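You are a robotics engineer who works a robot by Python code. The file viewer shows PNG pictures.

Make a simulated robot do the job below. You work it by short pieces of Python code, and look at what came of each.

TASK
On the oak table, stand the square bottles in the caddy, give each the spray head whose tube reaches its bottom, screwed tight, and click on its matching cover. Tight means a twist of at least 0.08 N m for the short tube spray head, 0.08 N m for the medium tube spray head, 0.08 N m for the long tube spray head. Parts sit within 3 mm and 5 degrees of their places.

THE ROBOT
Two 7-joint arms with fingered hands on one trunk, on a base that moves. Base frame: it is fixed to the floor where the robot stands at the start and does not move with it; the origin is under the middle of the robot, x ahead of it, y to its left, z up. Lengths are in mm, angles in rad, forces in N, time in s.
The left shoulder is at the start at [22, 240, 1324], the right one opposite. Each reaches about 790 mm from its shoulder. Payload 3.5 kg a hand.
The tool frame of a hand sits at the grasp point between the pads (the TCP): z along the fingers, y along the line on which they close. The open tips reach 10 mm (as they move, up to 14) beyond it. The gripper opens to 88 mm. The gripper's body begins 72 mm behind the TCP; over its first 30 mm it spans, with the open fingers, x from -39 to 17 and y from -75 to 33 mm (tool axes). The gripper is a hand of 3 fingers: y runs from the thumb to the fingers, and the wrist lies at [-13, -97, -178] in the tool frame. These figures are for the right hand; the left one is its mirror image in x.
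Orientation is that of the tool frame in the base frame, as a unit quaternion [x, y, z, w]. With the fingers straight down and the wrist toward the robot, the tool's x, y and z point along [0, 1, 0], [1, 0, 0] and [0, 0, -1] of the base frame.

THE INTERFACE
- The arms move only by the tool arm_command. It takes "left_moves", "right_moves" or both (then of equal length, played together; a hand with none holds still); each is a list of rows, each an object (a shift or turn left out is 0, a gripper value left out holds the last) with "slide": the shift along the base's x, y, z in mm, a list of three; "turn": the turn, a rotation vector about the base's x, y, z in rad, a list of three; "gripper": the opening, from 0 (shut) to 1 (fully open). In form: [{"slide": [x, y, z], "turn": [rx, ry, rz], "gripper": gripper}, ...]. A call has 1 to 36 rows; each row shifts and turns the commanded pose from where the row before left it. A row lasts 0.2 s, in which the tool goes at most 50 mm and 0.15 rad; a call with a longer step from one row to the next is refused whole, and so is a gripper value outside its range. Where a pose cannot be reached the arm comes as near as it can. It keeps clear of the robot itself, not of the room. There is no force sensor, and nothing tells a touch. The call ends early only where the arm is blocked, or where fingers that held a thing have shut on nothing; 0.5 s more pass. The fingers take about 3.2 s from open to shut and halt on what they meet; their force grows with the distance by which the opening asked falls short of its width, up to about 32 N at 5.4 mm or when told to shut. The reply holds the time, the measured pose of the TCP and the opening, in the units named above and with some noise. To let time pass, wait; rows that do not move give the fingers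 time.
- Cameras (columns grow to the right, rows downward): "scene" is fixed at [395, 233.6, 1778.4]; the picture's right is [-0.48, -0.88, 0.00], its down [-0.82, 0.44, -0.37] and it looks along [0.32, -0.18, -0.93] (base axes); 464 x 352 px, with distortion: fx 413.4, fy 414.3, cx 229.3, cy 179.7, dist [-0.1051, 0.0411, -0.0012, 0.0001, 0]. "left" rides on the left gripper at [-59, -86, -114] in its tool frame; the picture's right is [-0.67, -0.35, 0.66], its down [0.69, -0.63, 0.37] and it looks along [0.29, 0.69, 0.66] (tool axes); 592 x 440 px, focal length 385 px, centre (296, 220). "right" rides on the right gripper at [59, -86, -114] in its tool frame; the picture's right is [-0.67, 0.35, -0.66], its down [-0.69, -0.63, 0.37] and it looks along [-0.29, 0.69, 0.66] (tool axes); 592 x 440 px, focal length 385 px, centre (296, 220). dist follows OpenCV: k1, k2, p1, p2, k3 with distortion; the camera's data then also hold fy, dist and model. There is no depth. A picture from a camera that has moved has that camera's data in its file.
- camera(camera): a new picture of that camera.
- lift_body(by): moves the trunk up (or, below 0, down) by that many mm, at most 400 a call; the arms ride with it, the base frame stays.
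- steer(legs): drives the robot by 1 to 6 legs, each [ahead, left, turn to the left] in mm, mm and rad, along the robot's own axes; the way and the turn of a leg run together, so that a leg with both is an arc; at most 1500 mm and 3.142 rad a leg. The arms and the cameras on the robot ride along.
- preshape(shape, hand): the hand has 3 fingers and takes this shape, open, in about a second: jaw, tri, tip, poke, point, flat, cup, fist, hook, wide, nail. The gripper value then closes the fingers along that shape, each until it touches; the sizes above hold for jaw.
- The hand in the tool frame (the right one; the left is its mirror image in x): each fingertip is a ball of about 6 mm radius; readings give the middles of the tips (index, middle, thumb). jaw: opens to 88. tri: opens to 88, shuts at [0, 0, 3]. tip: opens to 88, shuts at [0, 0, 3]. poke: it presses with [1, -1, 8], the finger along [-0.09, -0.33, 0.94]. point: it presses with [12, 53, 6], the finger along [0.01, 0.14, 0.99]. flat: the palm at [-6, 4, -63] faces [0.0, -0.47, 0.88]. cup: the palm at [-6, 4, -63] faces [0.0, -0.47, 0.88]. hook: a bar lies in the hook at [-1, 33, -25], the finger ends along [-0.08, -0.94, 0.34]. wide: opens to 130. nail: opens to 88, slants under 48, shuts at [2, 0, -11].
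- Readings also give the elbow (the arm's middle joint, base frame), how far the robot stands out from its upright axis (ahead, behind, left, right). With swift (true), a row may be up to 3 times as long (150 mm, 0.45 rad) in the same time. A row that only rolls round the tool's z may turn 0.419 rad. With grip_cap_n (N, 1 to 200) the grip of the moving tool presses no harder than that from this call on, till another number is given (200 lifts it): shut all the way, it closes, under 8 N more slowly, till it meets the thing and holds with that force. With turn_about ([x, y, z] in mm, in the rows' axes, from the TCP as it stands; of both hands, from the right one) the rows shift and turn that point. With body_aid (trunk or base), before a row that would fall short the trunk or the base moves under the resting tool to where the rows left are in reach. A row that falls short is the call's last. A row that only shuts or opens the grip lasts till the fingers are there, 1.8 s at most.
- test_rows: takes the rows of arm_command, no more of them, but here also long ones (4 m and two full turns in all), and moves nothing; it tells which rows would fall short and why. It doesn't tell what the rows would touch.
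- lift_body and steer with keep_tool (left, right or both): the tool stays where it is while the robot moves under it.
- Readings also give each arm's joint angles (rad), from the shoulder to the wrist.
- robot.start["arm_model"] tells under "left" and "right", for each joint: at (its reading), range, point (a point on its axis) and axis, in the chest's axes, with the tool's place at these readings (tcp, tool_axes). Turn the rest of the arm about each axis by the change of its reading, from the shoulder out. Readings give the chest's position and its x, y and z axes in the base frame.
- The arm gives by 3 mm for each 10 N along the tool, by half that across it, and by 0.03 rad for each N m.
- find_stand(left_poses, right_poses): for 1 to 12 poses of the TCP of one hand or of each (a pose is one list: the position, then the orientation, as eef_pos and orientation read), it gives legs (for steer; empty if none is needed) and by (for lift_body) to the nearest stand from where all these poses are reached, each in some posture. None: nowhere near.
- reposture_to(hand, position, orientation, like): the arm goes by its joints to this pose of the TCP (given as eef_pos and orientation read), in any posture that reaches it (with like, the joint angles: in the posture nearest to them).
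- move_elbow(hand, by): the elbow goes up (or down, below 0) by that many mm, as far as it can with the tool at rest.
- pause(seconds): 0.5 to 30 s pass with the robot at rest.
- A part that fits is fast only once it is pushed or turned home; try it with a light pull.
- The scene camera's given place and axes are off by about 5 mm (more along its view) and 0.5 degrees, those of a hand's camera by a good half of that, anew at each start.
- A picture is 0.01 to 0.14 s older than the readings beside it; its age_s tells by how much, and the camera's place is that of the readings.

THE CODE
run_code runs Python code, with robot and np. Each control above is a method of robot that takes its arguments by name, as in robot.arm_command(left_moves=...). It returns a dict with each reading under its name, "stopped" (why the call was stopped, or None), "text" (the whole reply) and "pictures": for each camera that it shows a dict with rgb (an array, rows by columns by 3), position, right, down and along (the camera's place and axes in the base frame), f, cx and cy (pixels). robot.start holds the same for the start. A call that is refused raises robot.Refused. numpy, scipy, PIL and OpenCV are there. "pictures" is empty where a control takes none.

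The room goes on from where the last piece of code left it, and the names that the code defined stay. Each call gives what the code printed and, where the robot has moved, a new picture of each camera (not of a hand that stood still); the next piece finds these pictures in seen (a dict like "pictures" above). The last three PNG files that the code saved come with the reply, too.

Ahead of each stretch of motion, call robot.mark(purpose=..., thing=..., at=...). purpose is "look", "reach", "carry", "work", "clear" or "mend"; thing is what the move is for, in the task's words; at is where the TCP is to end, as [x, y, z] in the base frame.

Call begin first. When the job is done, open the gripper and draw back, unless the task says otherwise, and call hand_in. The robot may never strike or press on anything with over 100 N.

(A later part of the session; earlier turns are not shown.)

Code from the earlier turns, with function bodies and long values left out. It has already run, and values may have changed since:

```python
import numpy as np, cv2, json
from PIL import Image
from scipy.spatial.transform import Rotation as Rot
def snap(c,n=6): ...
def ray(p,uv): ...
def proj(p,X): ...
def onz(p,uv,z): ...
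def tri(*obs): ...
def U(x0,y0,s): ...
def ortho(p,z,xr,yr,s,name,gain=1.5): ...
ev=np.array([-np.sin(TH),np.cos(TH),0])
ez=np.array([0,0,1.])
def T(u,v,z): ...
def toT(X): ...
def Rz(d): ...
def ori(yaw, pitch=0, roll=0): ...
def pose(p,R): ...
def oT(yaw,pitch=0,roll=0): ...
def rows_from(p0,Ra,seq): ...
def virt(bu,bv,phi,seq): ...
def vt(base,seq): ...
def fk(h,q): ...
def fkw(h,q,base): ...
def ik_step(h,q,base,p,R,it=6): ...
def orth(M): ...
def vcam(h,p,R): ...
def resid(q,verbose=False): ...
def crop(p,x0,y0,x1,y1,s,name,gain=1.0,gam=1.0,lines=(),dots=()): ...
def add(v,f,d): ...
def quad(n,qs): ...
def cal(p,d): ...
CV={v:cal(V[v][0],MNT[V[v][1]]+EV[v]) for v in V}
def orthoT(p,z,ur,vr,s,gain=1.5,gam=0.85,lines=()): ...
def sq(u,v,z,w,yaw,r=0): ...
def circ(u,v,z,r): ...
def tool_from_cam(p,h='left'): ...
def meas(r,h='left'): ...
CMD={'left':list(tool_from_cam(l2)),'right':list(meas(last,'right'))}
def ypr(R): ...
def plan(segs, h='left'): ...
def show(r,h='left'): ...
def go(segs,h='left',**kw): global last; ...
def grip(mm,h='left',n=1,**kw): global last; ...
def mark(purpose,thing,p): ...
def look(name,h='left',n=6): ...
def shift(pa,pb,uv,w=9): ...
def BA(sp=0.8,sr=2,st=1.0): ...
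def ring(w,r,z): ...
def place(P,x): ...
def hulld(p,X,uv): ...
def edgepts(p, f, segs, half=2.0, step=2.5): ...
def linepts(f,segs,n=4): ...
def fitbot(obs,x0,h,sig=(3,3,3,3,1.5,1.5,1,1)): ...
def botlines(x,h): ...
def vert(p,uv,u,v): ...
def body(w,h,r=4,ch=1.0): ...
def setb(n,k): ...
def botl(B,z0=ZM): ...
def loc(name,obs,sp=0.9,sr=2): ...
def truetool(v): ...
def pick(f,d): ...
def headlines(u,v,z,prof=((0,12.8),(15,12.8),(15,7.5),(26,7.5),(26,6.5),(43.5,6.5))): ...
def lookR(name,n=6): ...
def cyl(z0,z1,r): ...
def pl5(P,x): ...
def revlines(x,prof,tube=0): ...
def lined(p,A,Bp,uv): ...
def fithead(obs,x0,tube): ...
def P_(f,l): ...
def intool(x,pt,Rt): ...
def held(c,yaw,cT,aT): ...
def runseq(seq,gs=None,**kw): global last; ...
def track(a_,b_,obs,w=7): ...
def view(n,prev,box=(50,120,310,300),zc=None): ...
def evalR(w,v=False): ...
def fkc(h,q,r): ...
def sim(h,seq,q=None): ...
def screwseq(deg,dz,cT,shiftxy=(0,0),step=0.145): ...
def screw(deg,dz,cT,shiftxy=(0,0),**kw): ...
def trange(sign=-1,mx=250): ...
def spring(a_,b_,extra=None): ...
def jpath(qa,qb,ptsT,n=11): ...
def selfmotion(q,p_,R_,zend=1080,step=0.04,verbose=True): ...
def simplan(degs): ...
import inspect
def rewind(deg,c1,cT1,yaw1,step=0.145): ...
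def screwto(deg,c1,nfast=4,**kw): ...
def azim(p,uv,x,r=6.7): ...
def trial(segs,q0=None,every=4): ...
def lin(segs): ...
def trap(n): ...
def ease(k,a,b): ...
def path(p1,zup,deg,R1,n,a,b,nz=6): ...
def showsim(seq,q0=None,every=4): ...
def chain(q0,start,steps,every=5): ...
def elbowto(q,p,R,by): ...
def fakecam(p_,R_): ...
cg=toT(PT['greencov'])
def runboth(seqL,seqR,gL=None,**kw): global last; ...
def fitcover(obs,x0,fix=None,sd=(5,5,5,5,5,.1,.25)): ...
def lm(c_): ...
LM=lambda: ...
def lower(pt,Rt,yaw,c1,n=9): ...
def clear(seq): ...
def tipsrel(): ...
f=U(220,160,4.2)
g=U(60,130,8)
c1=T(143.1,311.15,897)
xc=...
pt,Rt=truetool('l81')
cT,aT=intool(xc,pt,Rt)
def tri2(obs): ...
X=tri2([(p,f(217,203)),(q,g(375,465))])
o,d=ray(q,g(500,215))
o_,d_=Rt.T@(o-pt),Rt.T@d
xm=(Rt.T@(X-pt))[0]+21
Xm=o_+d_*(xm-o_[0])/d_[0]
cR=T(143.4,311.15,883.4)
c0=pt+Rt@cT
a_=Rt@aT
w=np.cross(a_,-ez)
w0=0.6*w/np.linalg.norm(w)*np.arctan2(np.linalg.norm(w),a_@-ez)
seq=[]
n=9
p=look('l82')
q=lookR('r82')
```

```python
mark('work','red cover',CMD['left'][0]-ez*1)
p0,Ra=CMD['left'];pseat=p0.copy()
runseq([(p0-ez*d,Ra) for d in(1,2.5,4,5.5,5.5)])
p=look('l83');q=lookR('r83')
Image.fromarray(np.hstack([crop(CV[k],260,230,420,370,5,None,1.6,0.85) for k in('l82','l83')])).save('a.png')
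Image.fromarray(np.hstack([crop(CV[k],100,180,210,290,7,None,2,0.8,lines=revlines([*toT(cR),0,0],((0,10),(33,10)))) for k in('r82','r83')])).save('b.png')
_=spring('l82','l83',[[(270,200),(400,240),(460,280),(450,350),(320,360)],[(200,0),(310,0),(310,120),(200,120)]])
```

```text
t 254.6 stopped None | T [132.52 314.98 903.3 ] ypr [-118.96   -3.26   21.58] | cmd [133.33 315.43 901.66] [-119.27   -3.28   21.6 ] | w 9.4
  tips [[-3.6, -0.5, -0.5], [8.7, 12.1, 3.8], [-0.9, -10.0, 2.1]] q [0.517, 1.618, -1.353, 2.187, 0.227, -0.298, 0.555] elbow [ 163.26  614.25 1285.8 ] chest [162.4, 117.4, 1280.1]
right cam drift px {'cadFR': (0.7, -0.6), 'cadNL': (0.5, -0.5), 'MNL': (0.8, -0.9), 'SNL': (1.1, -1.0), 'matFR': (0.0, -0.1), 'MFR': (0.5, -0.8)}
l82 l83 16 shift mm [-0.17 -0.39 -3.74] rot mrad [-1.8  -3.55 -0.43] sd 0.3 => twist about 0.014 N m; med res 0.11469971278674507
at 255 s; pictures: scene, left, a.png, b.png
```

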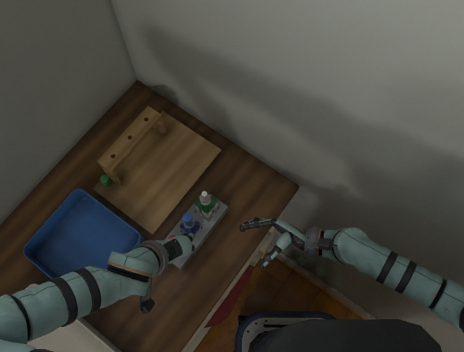

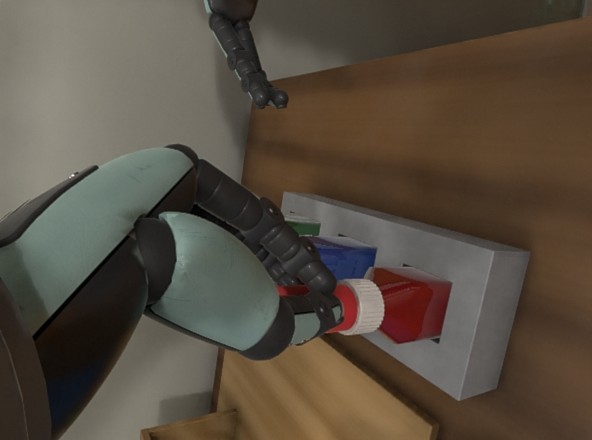

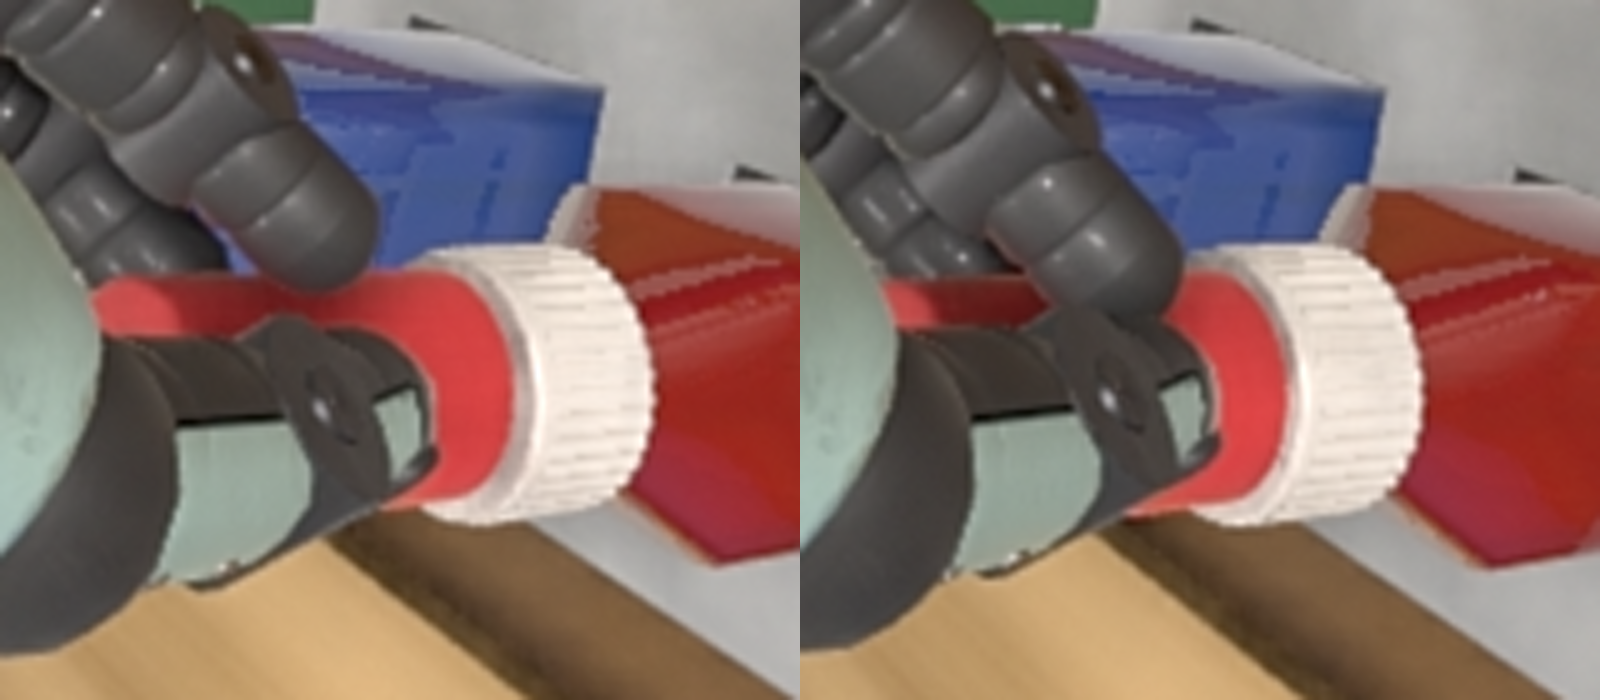

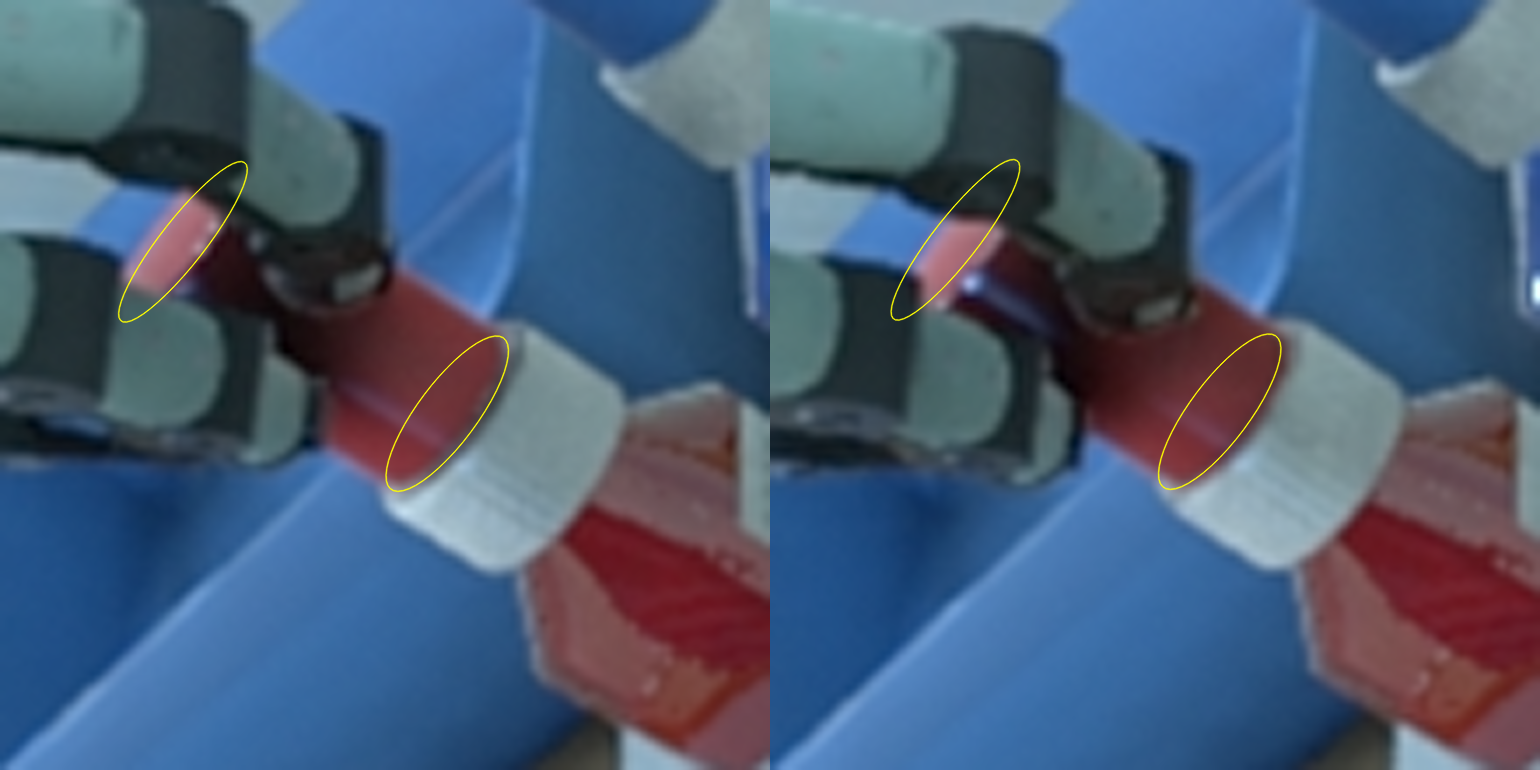

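```python
runseq([(pseat+ez*d,Ra) for d in(-4,-2,-0.3)])
p=look('l84');q=lookR('r84')
Image.fromarray(np.hstack([crop(CV[k],260,230,420,370,5,None,1.6,0.85) for k in('l83','l84')])).save('a.png')
Image.fromarray(np.hstack([crop(CV[k],100,180,240,320,5.6,None,2,0.8,lines=revlines([*toT(cR),0,0],((0,10),(33,10)))) for k in('r83','r84')])).save('b.png')
```

```text
t 255.5 stopped None | T [132.46 313.46 905.7 ] ypr [-118.97   -3.37   21.24] | cmd [133.33 315.43 906.86] [-119.27   -3.28   21.6 ] | w 8.1
  tips [[-4.5, 0.0, -0.2], [9.2, 12.2, 3.2], [-0.9, -10.0, 2.1]] q [0.529, 1.627, -1.361, 2.196, 0.241, -0.298, 0.548] elbow [ 163.87  615.06 1285.3 ] chest [163.7, 114.7, 1280.8]
right cam drift px {'cadFR': (0.1, -0.2), 'cadNL': (-0.2, 0.2), 'MNL': (0.2, -0.2), 'SNL': (0.5, -0.3), 'matFR': (-0.3, -0.1), 'MFR': (-0.0, -0.2)}
at 256 s; pictures: scene, a.png, b.png
```

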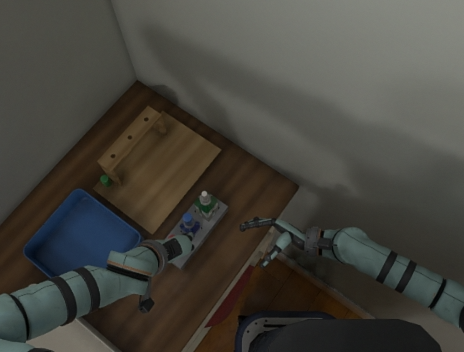

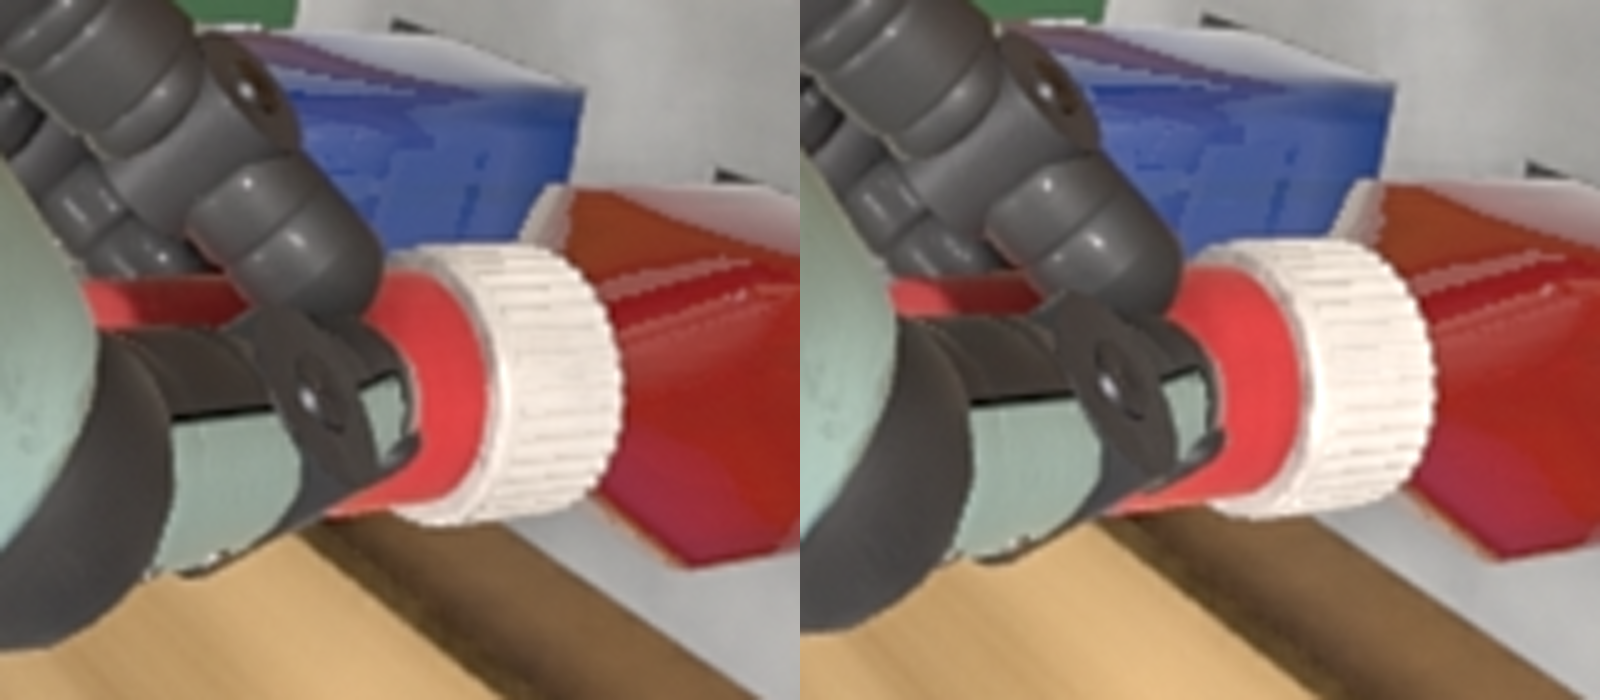

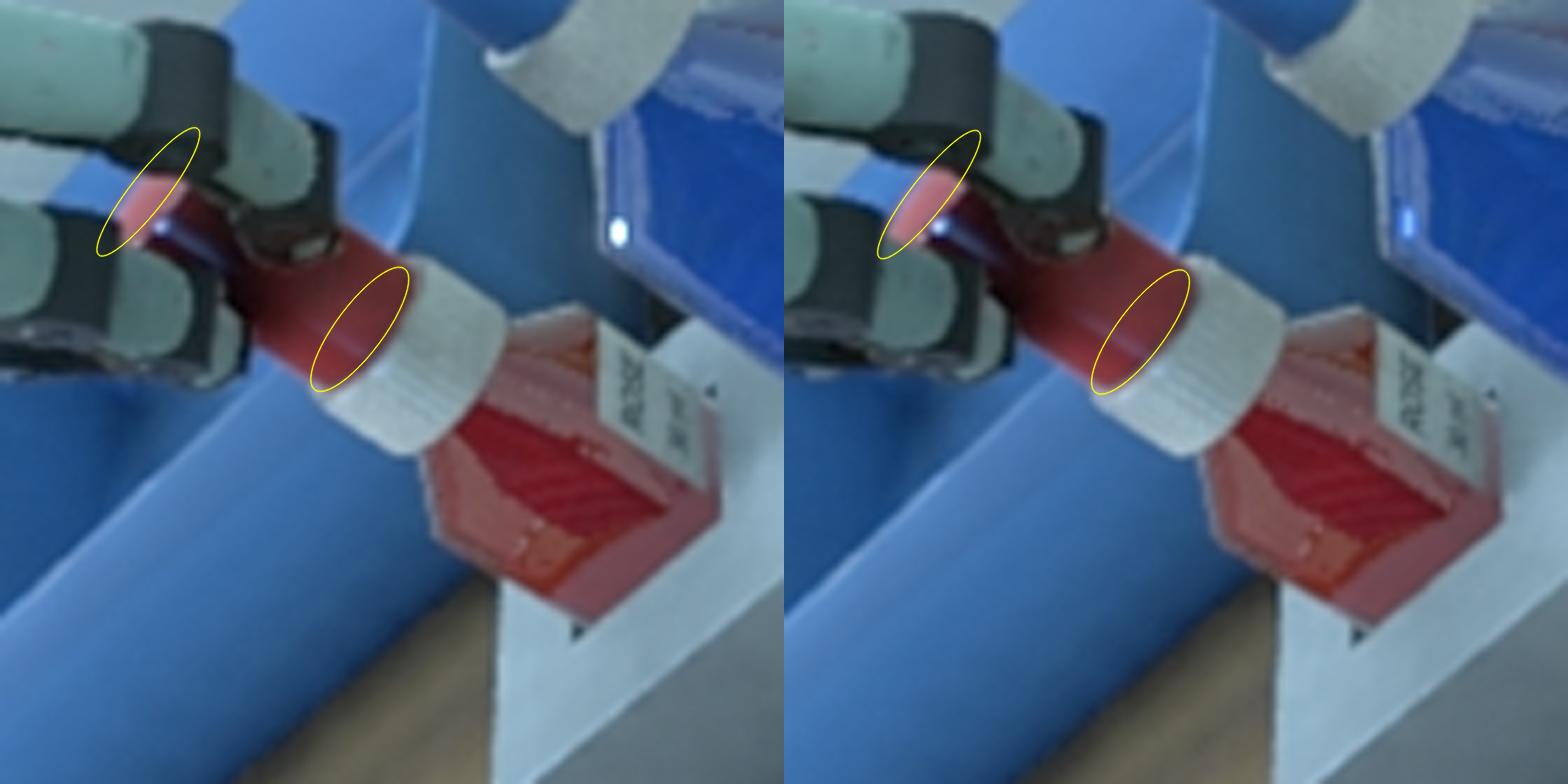

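```python
p0,Ra=CMD['left'];R1=oT(-122,0,20);p1=T(143.45,311.15,883.0+33-12)-R1@np.array([1.4,0.6,2.8])
print(toT(p0),toT(p1))
mark('mend','red cover',p1)
runseq([(p0,Ra)],[28])
go([dict(p=p1,R=R1,n=3)])
p=look('l85');q=lookR('r85')
crop(p,220,160,560,400,4.2,'a.png',1.8,0.85,dots=LM());lm(p)
crop(q,80,130,240,290,8,'b.png',2.0,0.8,lines=revlines([*toT(cR),0,0],((0,10),(33,10))))
```

```text
[133.33 315.43 906.86] [141.84 312.86 906.15]
t 256.9 stopped None | T [132.37 313.5  905.8 ] ypr [-118.95   -3.26   21.47] | cmd [133.33 315.43 906.86] [-119.27   -3.28   21.6 ] | w 28.2
  tips [[-5.5, 19.6, 2.6], [10.0, 20.7, 2.6], [-0.2, -20.9, 1.9]] q [0.529, 1.627, -1.361, 2.194, 0.241, -0.298, 0.548] elbow [ 163.87  615.06 1285.3 ] chest [163.5, 114.7, 1280.9]
t 257.9 stopped None | T [140.76 312.3  904.9 ] ypr [-121.77    0.26   19.86] | cmd [141.84 312.86 906.15] [-122.    0.   20.] | w 28.1
  tips [[-5.4, 20.0, 2.8], [10.0, 20.7, 2.6], [-0.2, -20.9, 1.9]] q [0.616, 1.639, -1.456, 2.114, 0.244, -0.089, 0.431] elbow [ 165.78  611.62 1294.5 ] chest [163.7, 114.6, 1280.9]
right cam drift px {'cadFR': (-0.0, -0.6), 'cadNL': (0.2, -0.4), 'MNL': (0.4, -0.2), 'SNL': (0.6, -0.2), 'matFR': (-0.2, -0.1), 'MFR': (0.0, -0.2)}
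{'LFL': (321, 285), 'LFR': (292, 270), 'LNL': (332, 225), 'LNR': (300, 218), 'MFL': (378, 307), 'MFR': (340, 289), 'MNL': (389, 245), 'MNR': (349, 235), 'SFL': (455, 337), 'SFR': (406, 314), 'SNL': (467, 273), 'SNR': (416, 259), 'bluecov': (248, 416), 'cadFL': (478, 397), 'cadFR': (281, 282), 'cadNL': (510, 237), 'cadNLb': (547, 245), 'cadNR': (295, 199), 'cadNRb': (324, 203), 'matNL': (448, 433), 'matNR': (244, 286)}
at 258 s; pictures: scene, left, a.png, b.png
```

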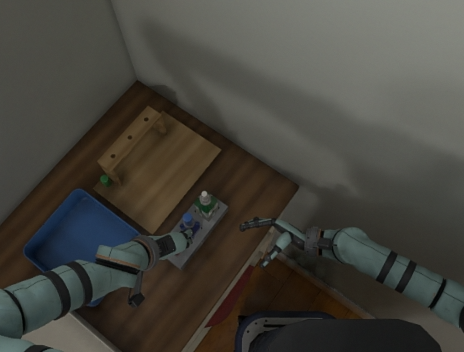

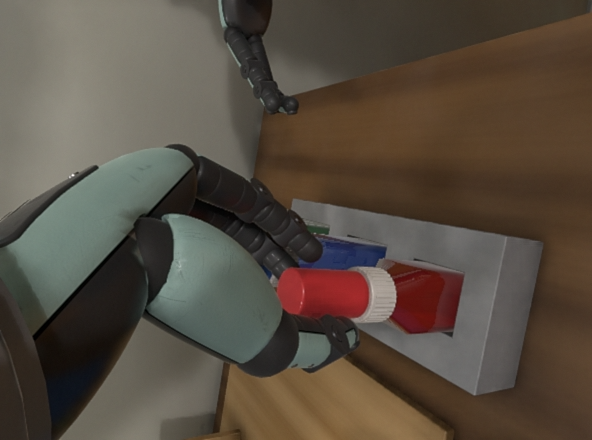

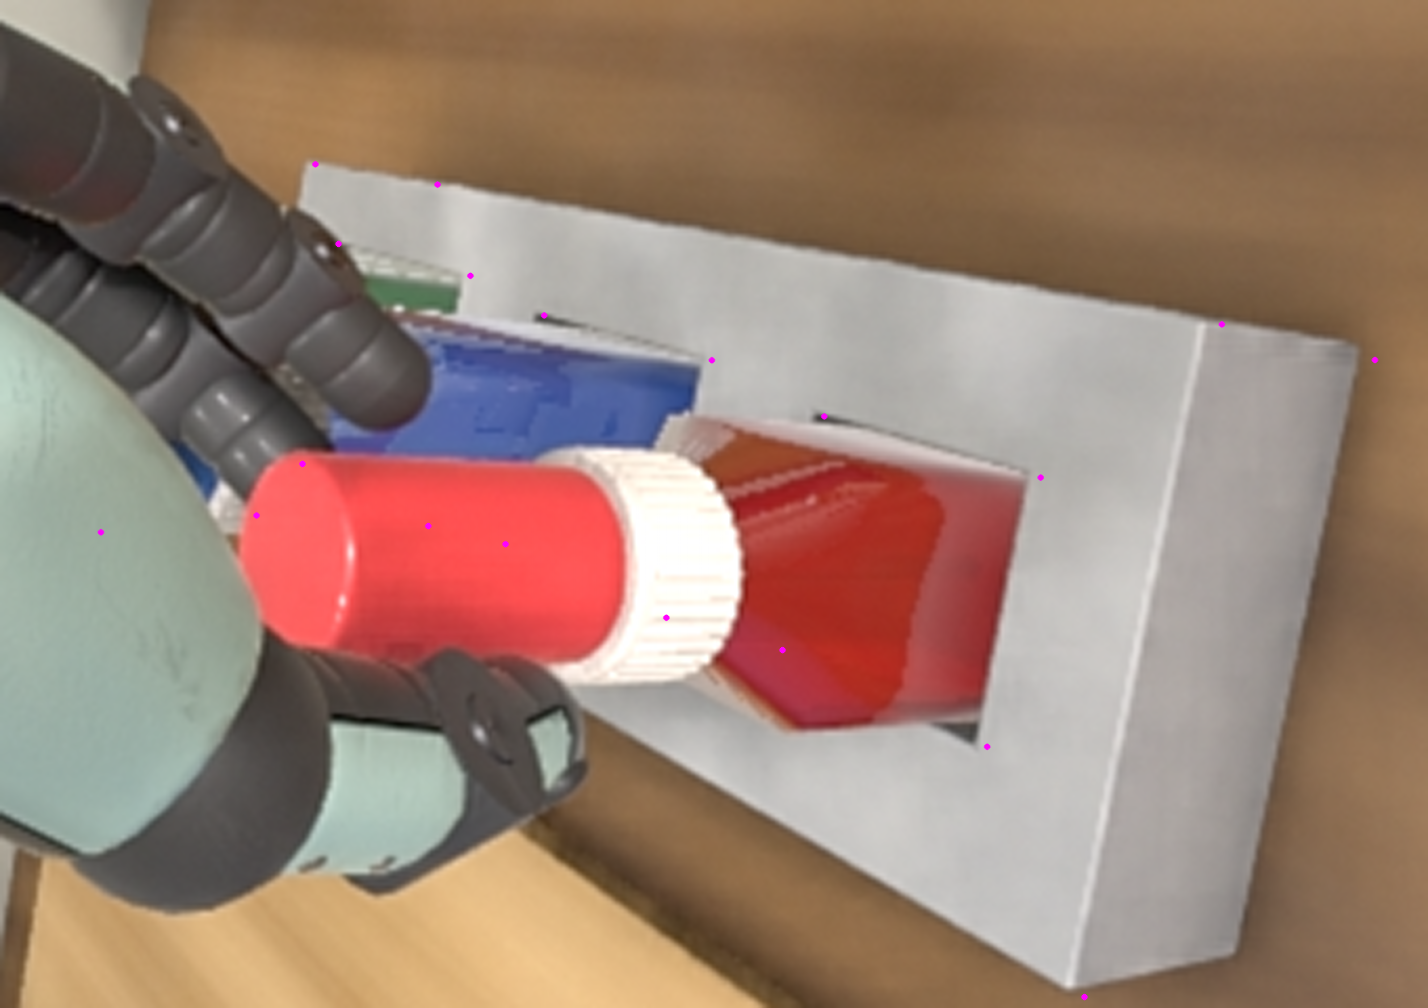

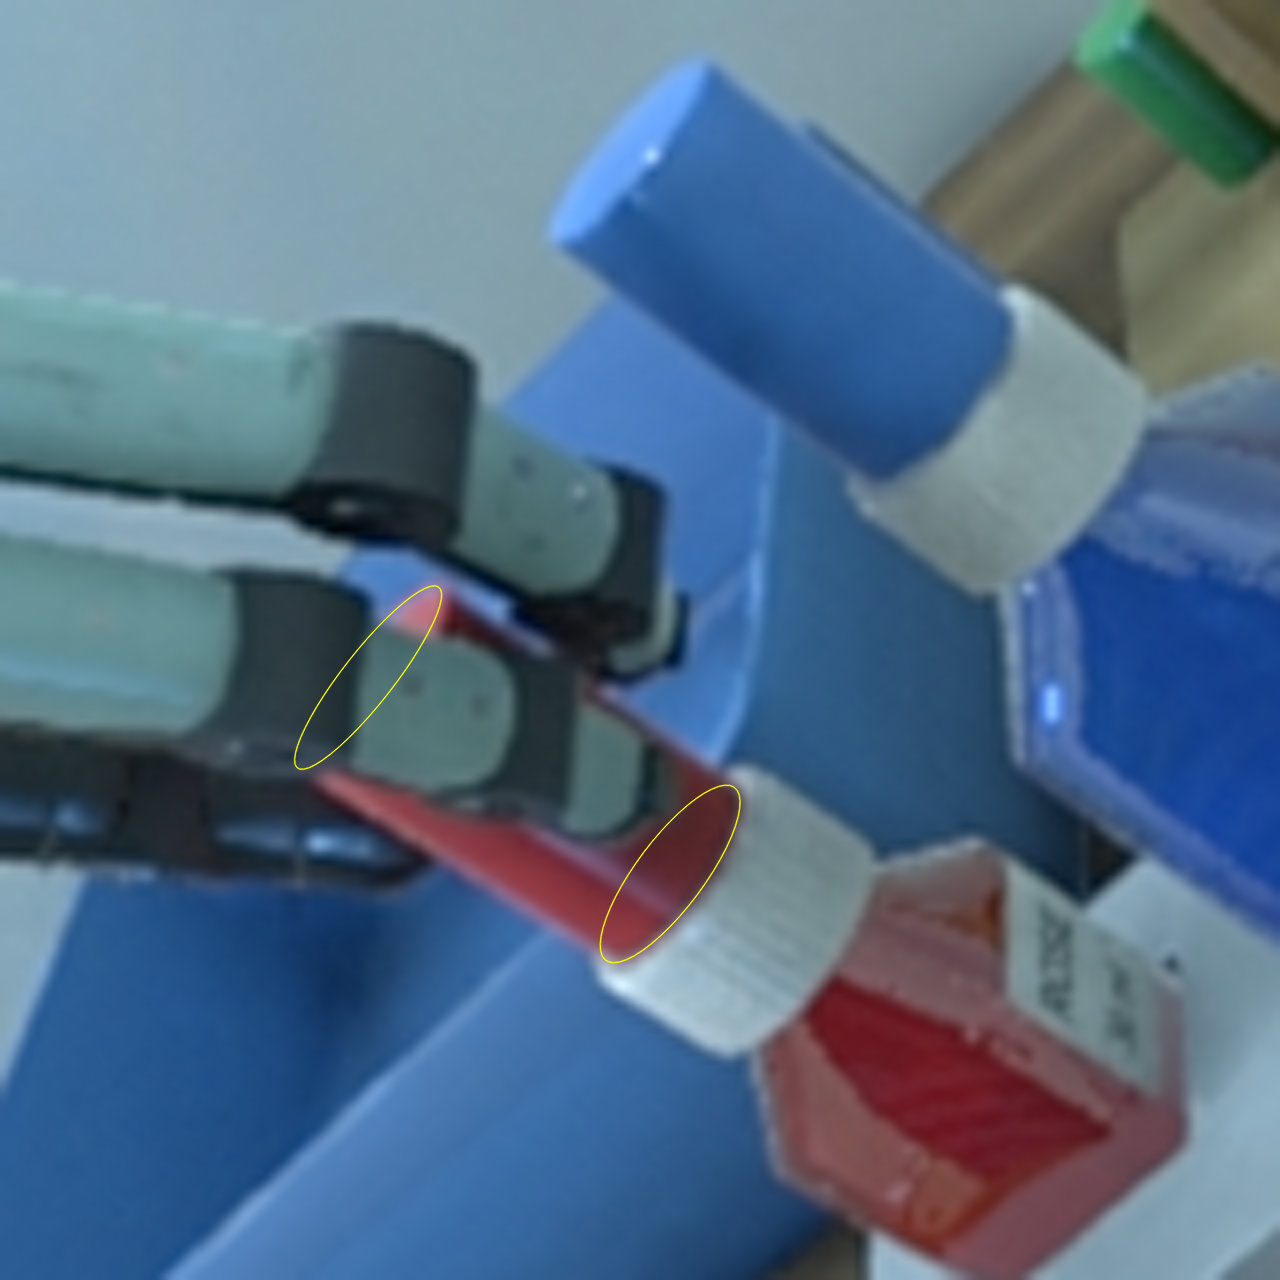

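```python
p=loc('l85',pick(f,{'cadFL':(1070,989),'cadNL':(1204,321),'SFL':(977,745),'SNR':(815,412),'MNR':(537,313),'cadNR':(308,161)}),sp=1.5,sr=4)
pt,Rt=truetool('l85');k_=Rt.T@(T(143.45,311.15,903.5)-pt);print(toT(pt),k_)
assert abs(k_[0]-1.5)<1.3 and abs(k_[1]-0.6)<1.5
grip(0,grip_cap_n=18)
mark('work','red cover',CMD['left'][0])
p0,Ra=CMD['left'];pseat=p0.copy()
look('l86');lookR('r86')
runseq([(p0+ez*d,Ra) for d in(-1.5,-3.5,-5,-5,-2.5,1,3)])
p=look('l87');q=lookR('r87')
Image.fromarray(np.hstack([crop(CV[k],260,230,420,370,5,None,1.6,0.85) for k in('l86','l87')])).save('a.png')
Image.fromarray(np.hstack([crop(CV[k],100,180,240,320,5.6,None,2,0.8,lines=revlines([*toT(cR),0,0],((0,10),(33,10)))) for k in('r86','r87')])).save('b.png')
```

```text
l85 loc [ 0.69 -0.14 -0.86 -1.76  1.47  0.85] rms 0.4
[141.42 312.85 906.03] [1.62 0.38 3.26]
t 259.4 stopped None | T [140.41 312.25 904.9 ] ypr [-121.77    0.26   19.86] | cmd [141.84 312.86 906.15] [-122.    0.   20.] | w 12.0
  tips [[-5.1, 10.3, 3.1], [9.5, 12.1, 3.7], [-0.1, -12.7, 1.0]] q [0.616, 1.639, -1.457, 2.114, 0.246, -0.089, 0.431] elbow [ 165.78  611.62 1294.5 ] chest [163.6, 114.7, 1280.9]
right cam drift px {'cadFR': (0.4, -0.5), 'cadNL': (0.6, -0.6), 'MNL': (0.5, -0.4), 'SNL': (0.8, -0.3), 'matFR': (-0.1, -0.1), 'MFR': (0.2, -0.4)}
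t 261.1 stopped None | T [140.64 312.03 908.3 ] ypr [-121.77    0.26   19.86] | cmd [141.84 312.86 909.15] [-122.    0.   20.] | w 10.8
  tips [[-4.9, 7.9, 2.5], [10.0, 12.4, 3.0], [0.5, -14.4, 1.8]] q [0.627, 1.646, -1.466, 2.121, 0.251, -0.089, 0.429] elbow [ 166.01  609.52 1292.4 ] chest [163.6, 114.7, 1280.8]
right cam drift px {'cadFR': (0.2, -0.4), 'cadNL': (0.1, -0.2), 'MNL': (0.4, -0.3), 'SNL': (0.7, -0.4), 'matFR': (-0.1, -0.1), 'MFR': (0.0, -0.2)}
at 261 s; pictures: scene, left, a.png, b.png
```

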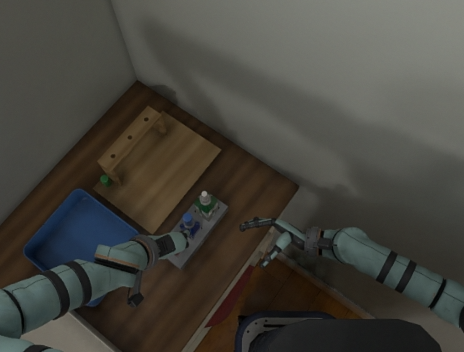

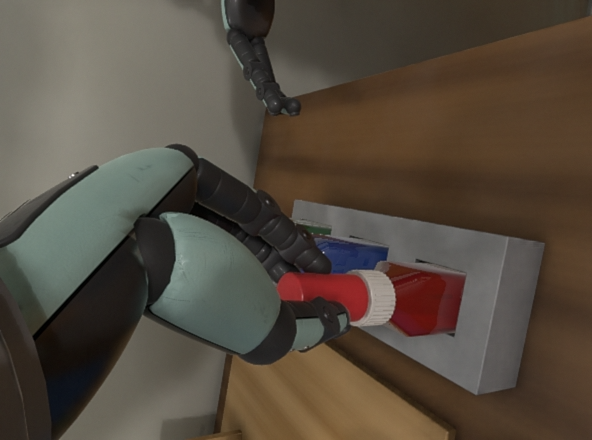

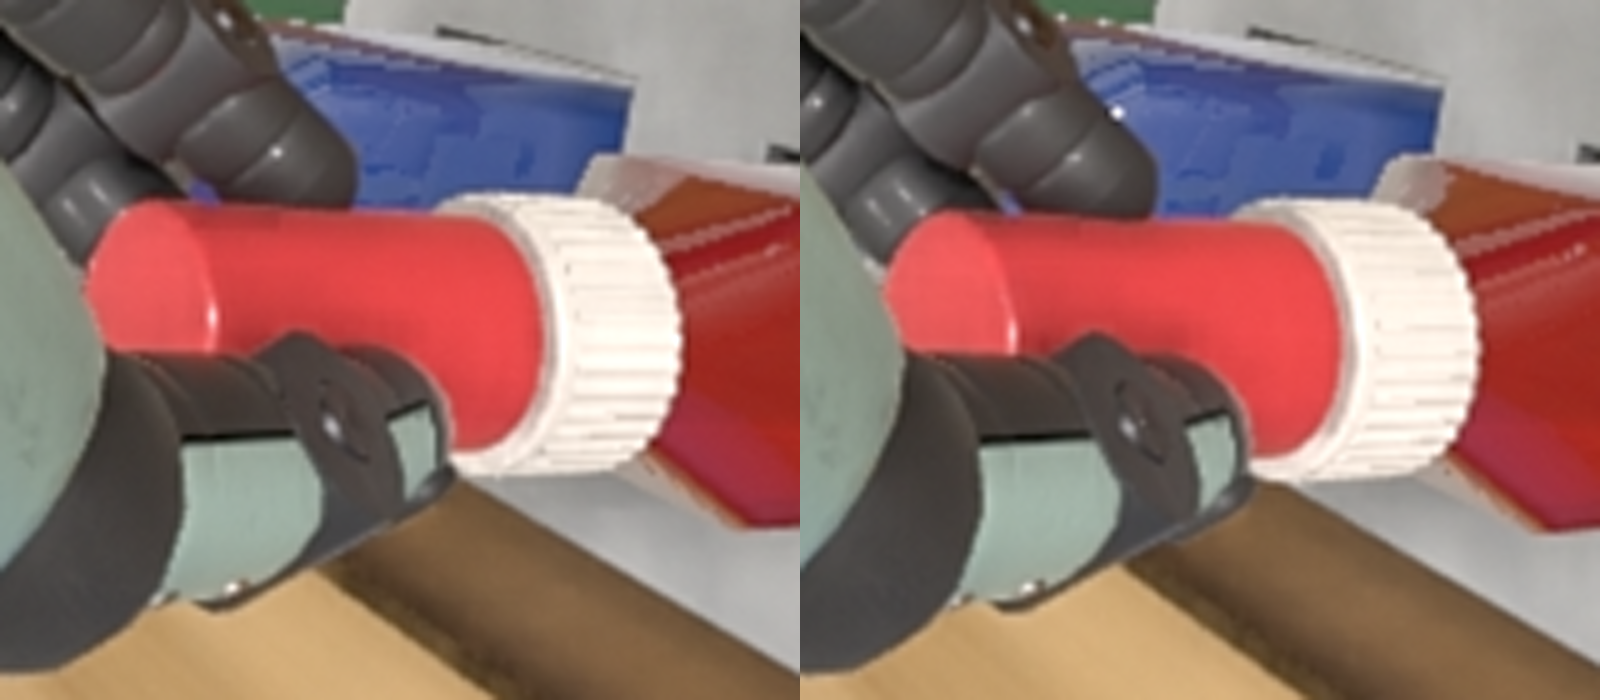

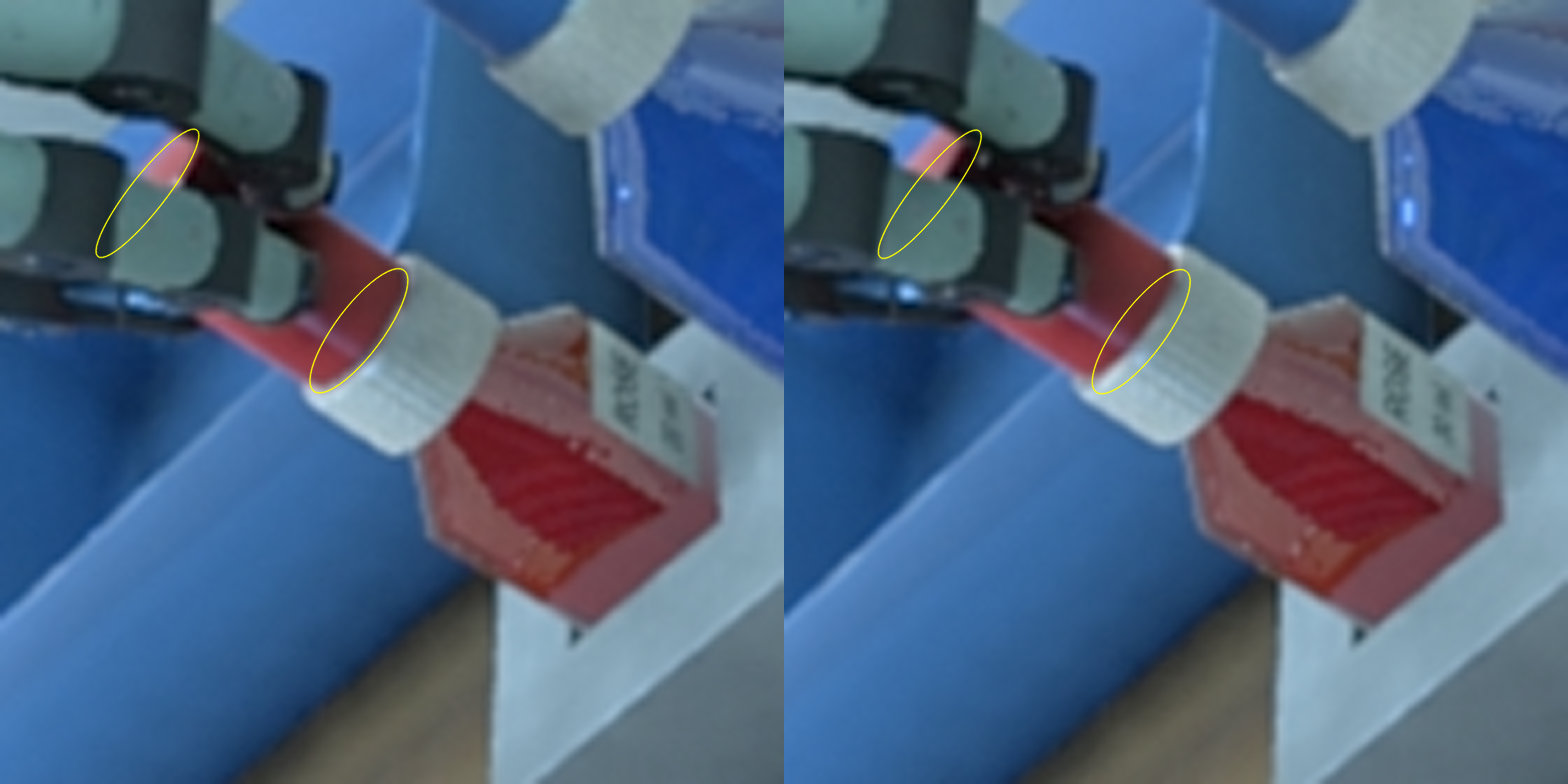

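```python
runseq([(pseat+ez*d,Ra) for d in(1.5,0,-0.7)])
mark('clear','red cover',pseat+ez*50)
grip(28)
Rgc=oT(2,0,-17);kT=np.array([1.0,0.4,2.8]);pgc=T(cg[0],cg[1],841.5-12)-Rgc@kT
pre=pgc-Rgc[:,2]*42+ev*6
p0,Ra=CMD['left']
pup=p0-Ra[:,2]*25+ez*35
segs=[dict(p=pup,n=6),dict(p=(pre+ev*14)*[1,1,0]+ez*pup[2],n=20,ov=2,g=33),dict(R=Rgc,n=25,ov=20),dict(p=pre,n=10,ov=8)]
rows,seq=plan(segs);rs=showsim(seq,every=2);clear(seq)
print(robot.test_rows(left_moves=rows)['text'][:300])
q=lookR('r88');crop(q,100,40,400,340,4,'b.png',2.0,0.8)
```

```text
t 262.1 stopped None | T [140.81 312.39 905.5 ] ypr [-121.77    0.26   19.86] | cmd [141.84 312.86 905.45] [-122.    0.   20.] | w 10.7
  tips [[-3.7, 9.8, 2.7], [10.0, 12.4, 3.0], [-0.9, -12.1, 1.7]] q [0.616, 1.637, -1.457, 2.112, 0.246, -0.089, 0.429] elbow [ 166.46  611.41 1292.6 ] chest [163.3, 114.6, 1280.9]
t 263.4 stopped None | T [140.99 312.3  905.  ] ypr [-121.77    0.26   19.86] | cmd [141.84 312.86 905.45] [-122.    0.   20.] | w 26.8
  tips [[-4.6, 18.5, 3.6], [8.9, 20.2, 3.5], [0.2, -21.2, 3.7]] q [0.613, 1.635, -1.454, 2.112, 0.246, -0.091, 0.431] elbow [ 166.46  611.41 1292.6 ] chest [163.6, 114.6, 1280.9]
   0 [141. 313. 909.] -122 [ 0.63  1.65 -1.48  2.11  0.25 -0.08  0.42] [ 165.  611. 1296.] [ 151.  421. 1081.]
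   2 [138. 315. 935.] -122 [ 0.78  1.72 -1.59  2.18  0.3  -0.08  0.4 ] [ 162.  614. 1321.] [ 148.  423. 1106.]
   4 [137. 317. 960.] -121 [ 1.03  1.79 -1.83  2.24  0.42 -0.07  0.32] [ 156.  617. 1345.] [ 146.  425. 1131.]
   6 [149. 317. 964.] -117 [ 0.97  1.81 -1.75  2.22  0.41 -0.05  0.38] [ 153.  622. 1346.] [ 155.  428. 1134.]
   8 [172. 317. 964.] -109 [ 0.68  1.81 -1.44  2.16  0.36 -0.04  0.54] [ 151.  629. 1339.] [ 171.  432. 1131.]
   10 [205. 317. 964.] -98 [ 0.37  1.79 -1.09  2.08  0.35 -0.04  0.71] [ 149.  637. 1328.] [ 192.  436. 1127.]
   12 [243. 316. 964.] -85 [ 0.21  1.74 -0.89  1.98  0.42 -0.07  0.85] [ 148.  641. 1315.] [ 216.  438. 1124.]
   14 [284. 316. 964.] -71 [ 0.17  1.69 -0.8   1.88  0.52 -0.14  1.  ] [ 149.  642. 1301.] [ 239.  436. 1121.]
   16 [322. 315. 964.] -56 [ 0.19  1.64 -0.76  1.78  0.64 -0.26  1.14] [ 152.  638. 1285.] [ 260.  430. 1120.]
   18 [355. 315. 964.] -41 [ 0.22  1.58 -0.73  1.7   0.76 -0.4   1.3 ] [ 155.  631. 1270.] [ 278.  419. 1120.]
   20 [379. 315. 964.] -27 [ 0.25  1.52 -0.69  1.63  0.85 -0.57  1.46] [ 158.  624. 1255.] [ 291.  406. 1122.]
   22 [391. 313. 955.] -15 [ 0.28  1.45 -0.66  1.58  0.89 -0.72  1.64] [ 160.  615. 1237.] [ 297.  393. 1116.]
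   24 [393. 310. 932.] -6 [ 0.29  1.36 -0.65  1.53  0.87 -0.84  1.79] [ 159.  604. 1212.] [ 295.  379. 1096.]
   26 [393. 305. 904.] 0 [ 0.3   1.26 -0.65  1.45  0.83 -0.89  1.88] [ 156.  592. 1186.] [ 294.  368. 1070.]
   28 [393. 302. 881.] 2 [ 0.31  1.2  -0.66  1.39  0.78 -0.88  1.9 ] [ 153.  582. 1169.] [ 294.  363. 1048.]
   30 [393. 300. 873.] 2 [ 0.32  1.17 -0.67  1.36  0.76 -0.86  1.9 ] [ 151.  578. 1163.] [ 294.  361. 1039.]
   30 [393. 300. 873.] 2 [ 0.32  1.17 -0.67  1.36  0.76 -0.86  1.9 ] [ 151.  578. 1163.] [ 294.  361. 1039.]
cam [172.  14.]; tipF [54.  4.]; tipT [55.  4.]; thumbbase [124.   4.]; wrist [206.  30.]; 
every row is in reach
left fingertips at the last pose, as now bent (base frame): [[882.0, 343.0, 869.0], [875.0, 355.0, 866.0], [843.0, 328.0, 869.0]]
right cam drift px {'cadFR': (0.1, -0.5), 'cadNL': (0.3, -0.3), 'MNL': (0.5, -0.5), 'SNL': (0.7, -0.4), 'matFR': (-0.3, -0.3), 'MFR': (-0.0, -0.5)}
at 263 s; pictures: scene, left, b.png
```

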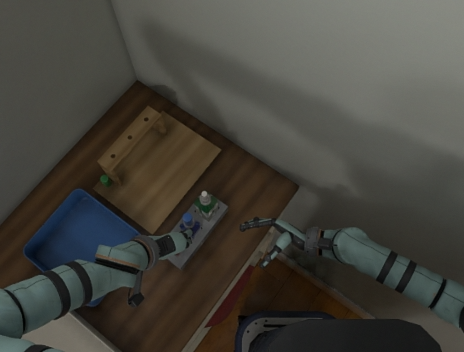

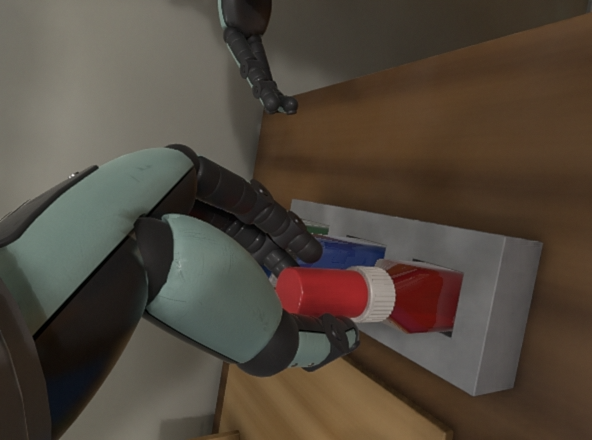

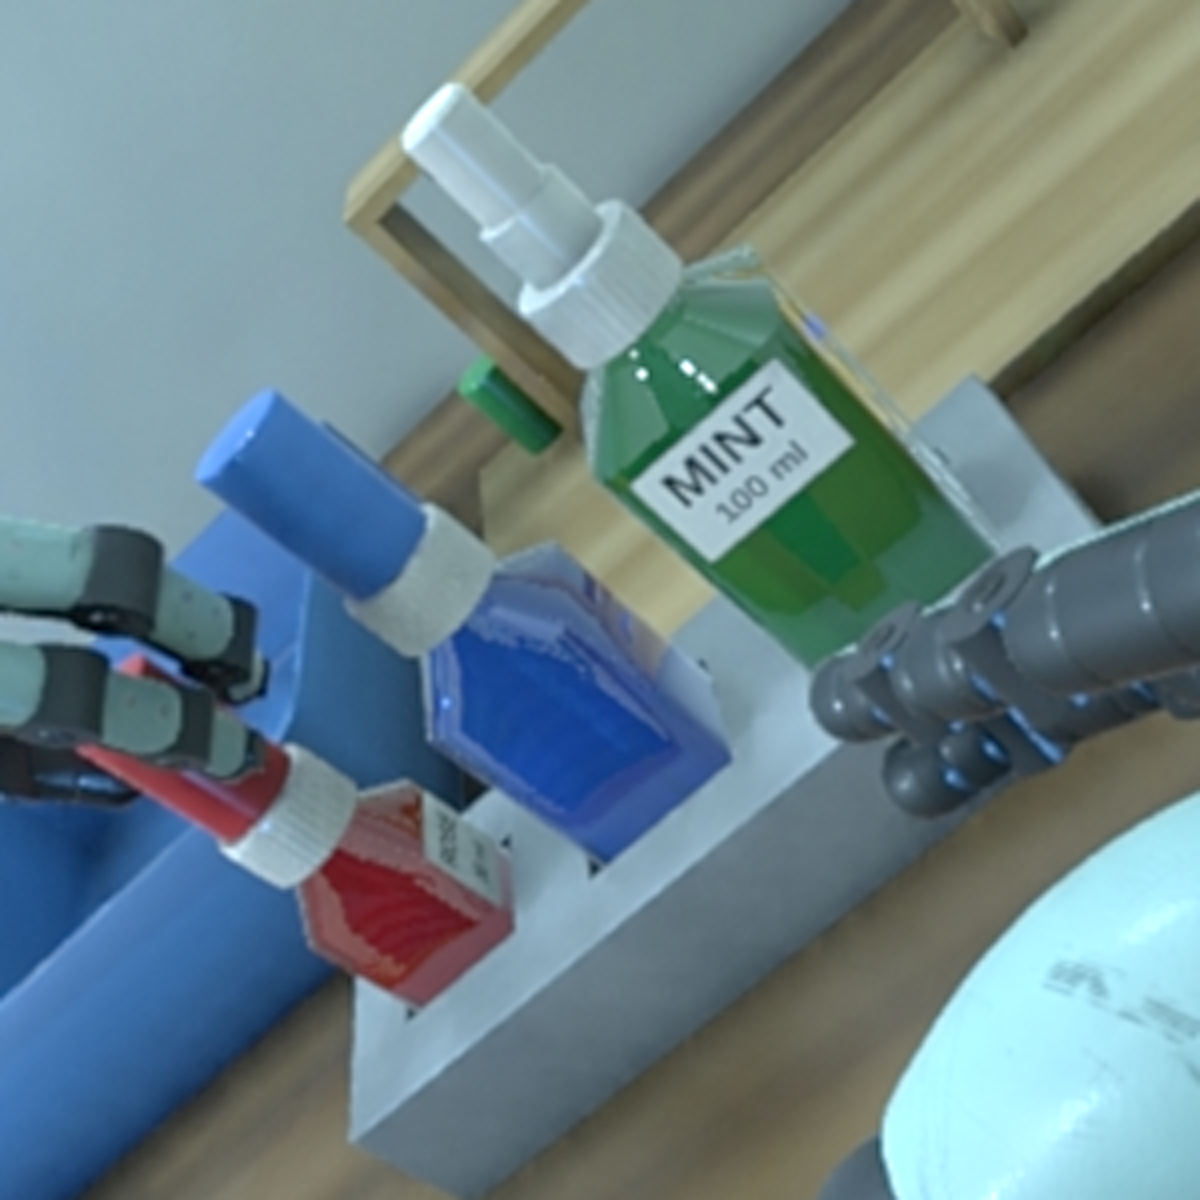

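```python
mark('reach','green cover',pgc)
go(segs)
p=look('l89');q=lookR('r89')
crop(p,200,140,520,420,4.4,'a.png',1.9,0.85,dots=LM());lm(p)
crop(q,130,40,280,180,9,'b.png',2.0,0.8)
```

```text
t 269.9 stopped None | T [392.29 298.48 872.  ] ypr [  1.83  -0.06 -16.88] | cmd [392.7  300.49 872.63] [  2.   0. -17.] | w 31.1
  tips [[-5.5, 23.3, 3.9], [9.9, 22.0, 3.0], [-0.2, -22.5, 2.9]] q [0.349, 1.203, -0.733, 1.379, 0.763, -0.859, 1.95] elbow [ 157.94  575.61 1168.9 ] chest [164.2, 114.5, 1280.4]
right cam drift px {'cadFR': (0.3, -0.4), 'cadNL': (-0.0, 0.1), 'MNL': (0.4, -0.5), 'SNL': (0.6, -0.7), 'matFR': (-0.2, -0.3), 'MFR': (-0.0, -0.6)}
{'greencov': (371, 296), 'matFL': (319, 319), 'rackFL': (334, 175)}
at 270 s; pictures: scene, left, a.png, b.png
```

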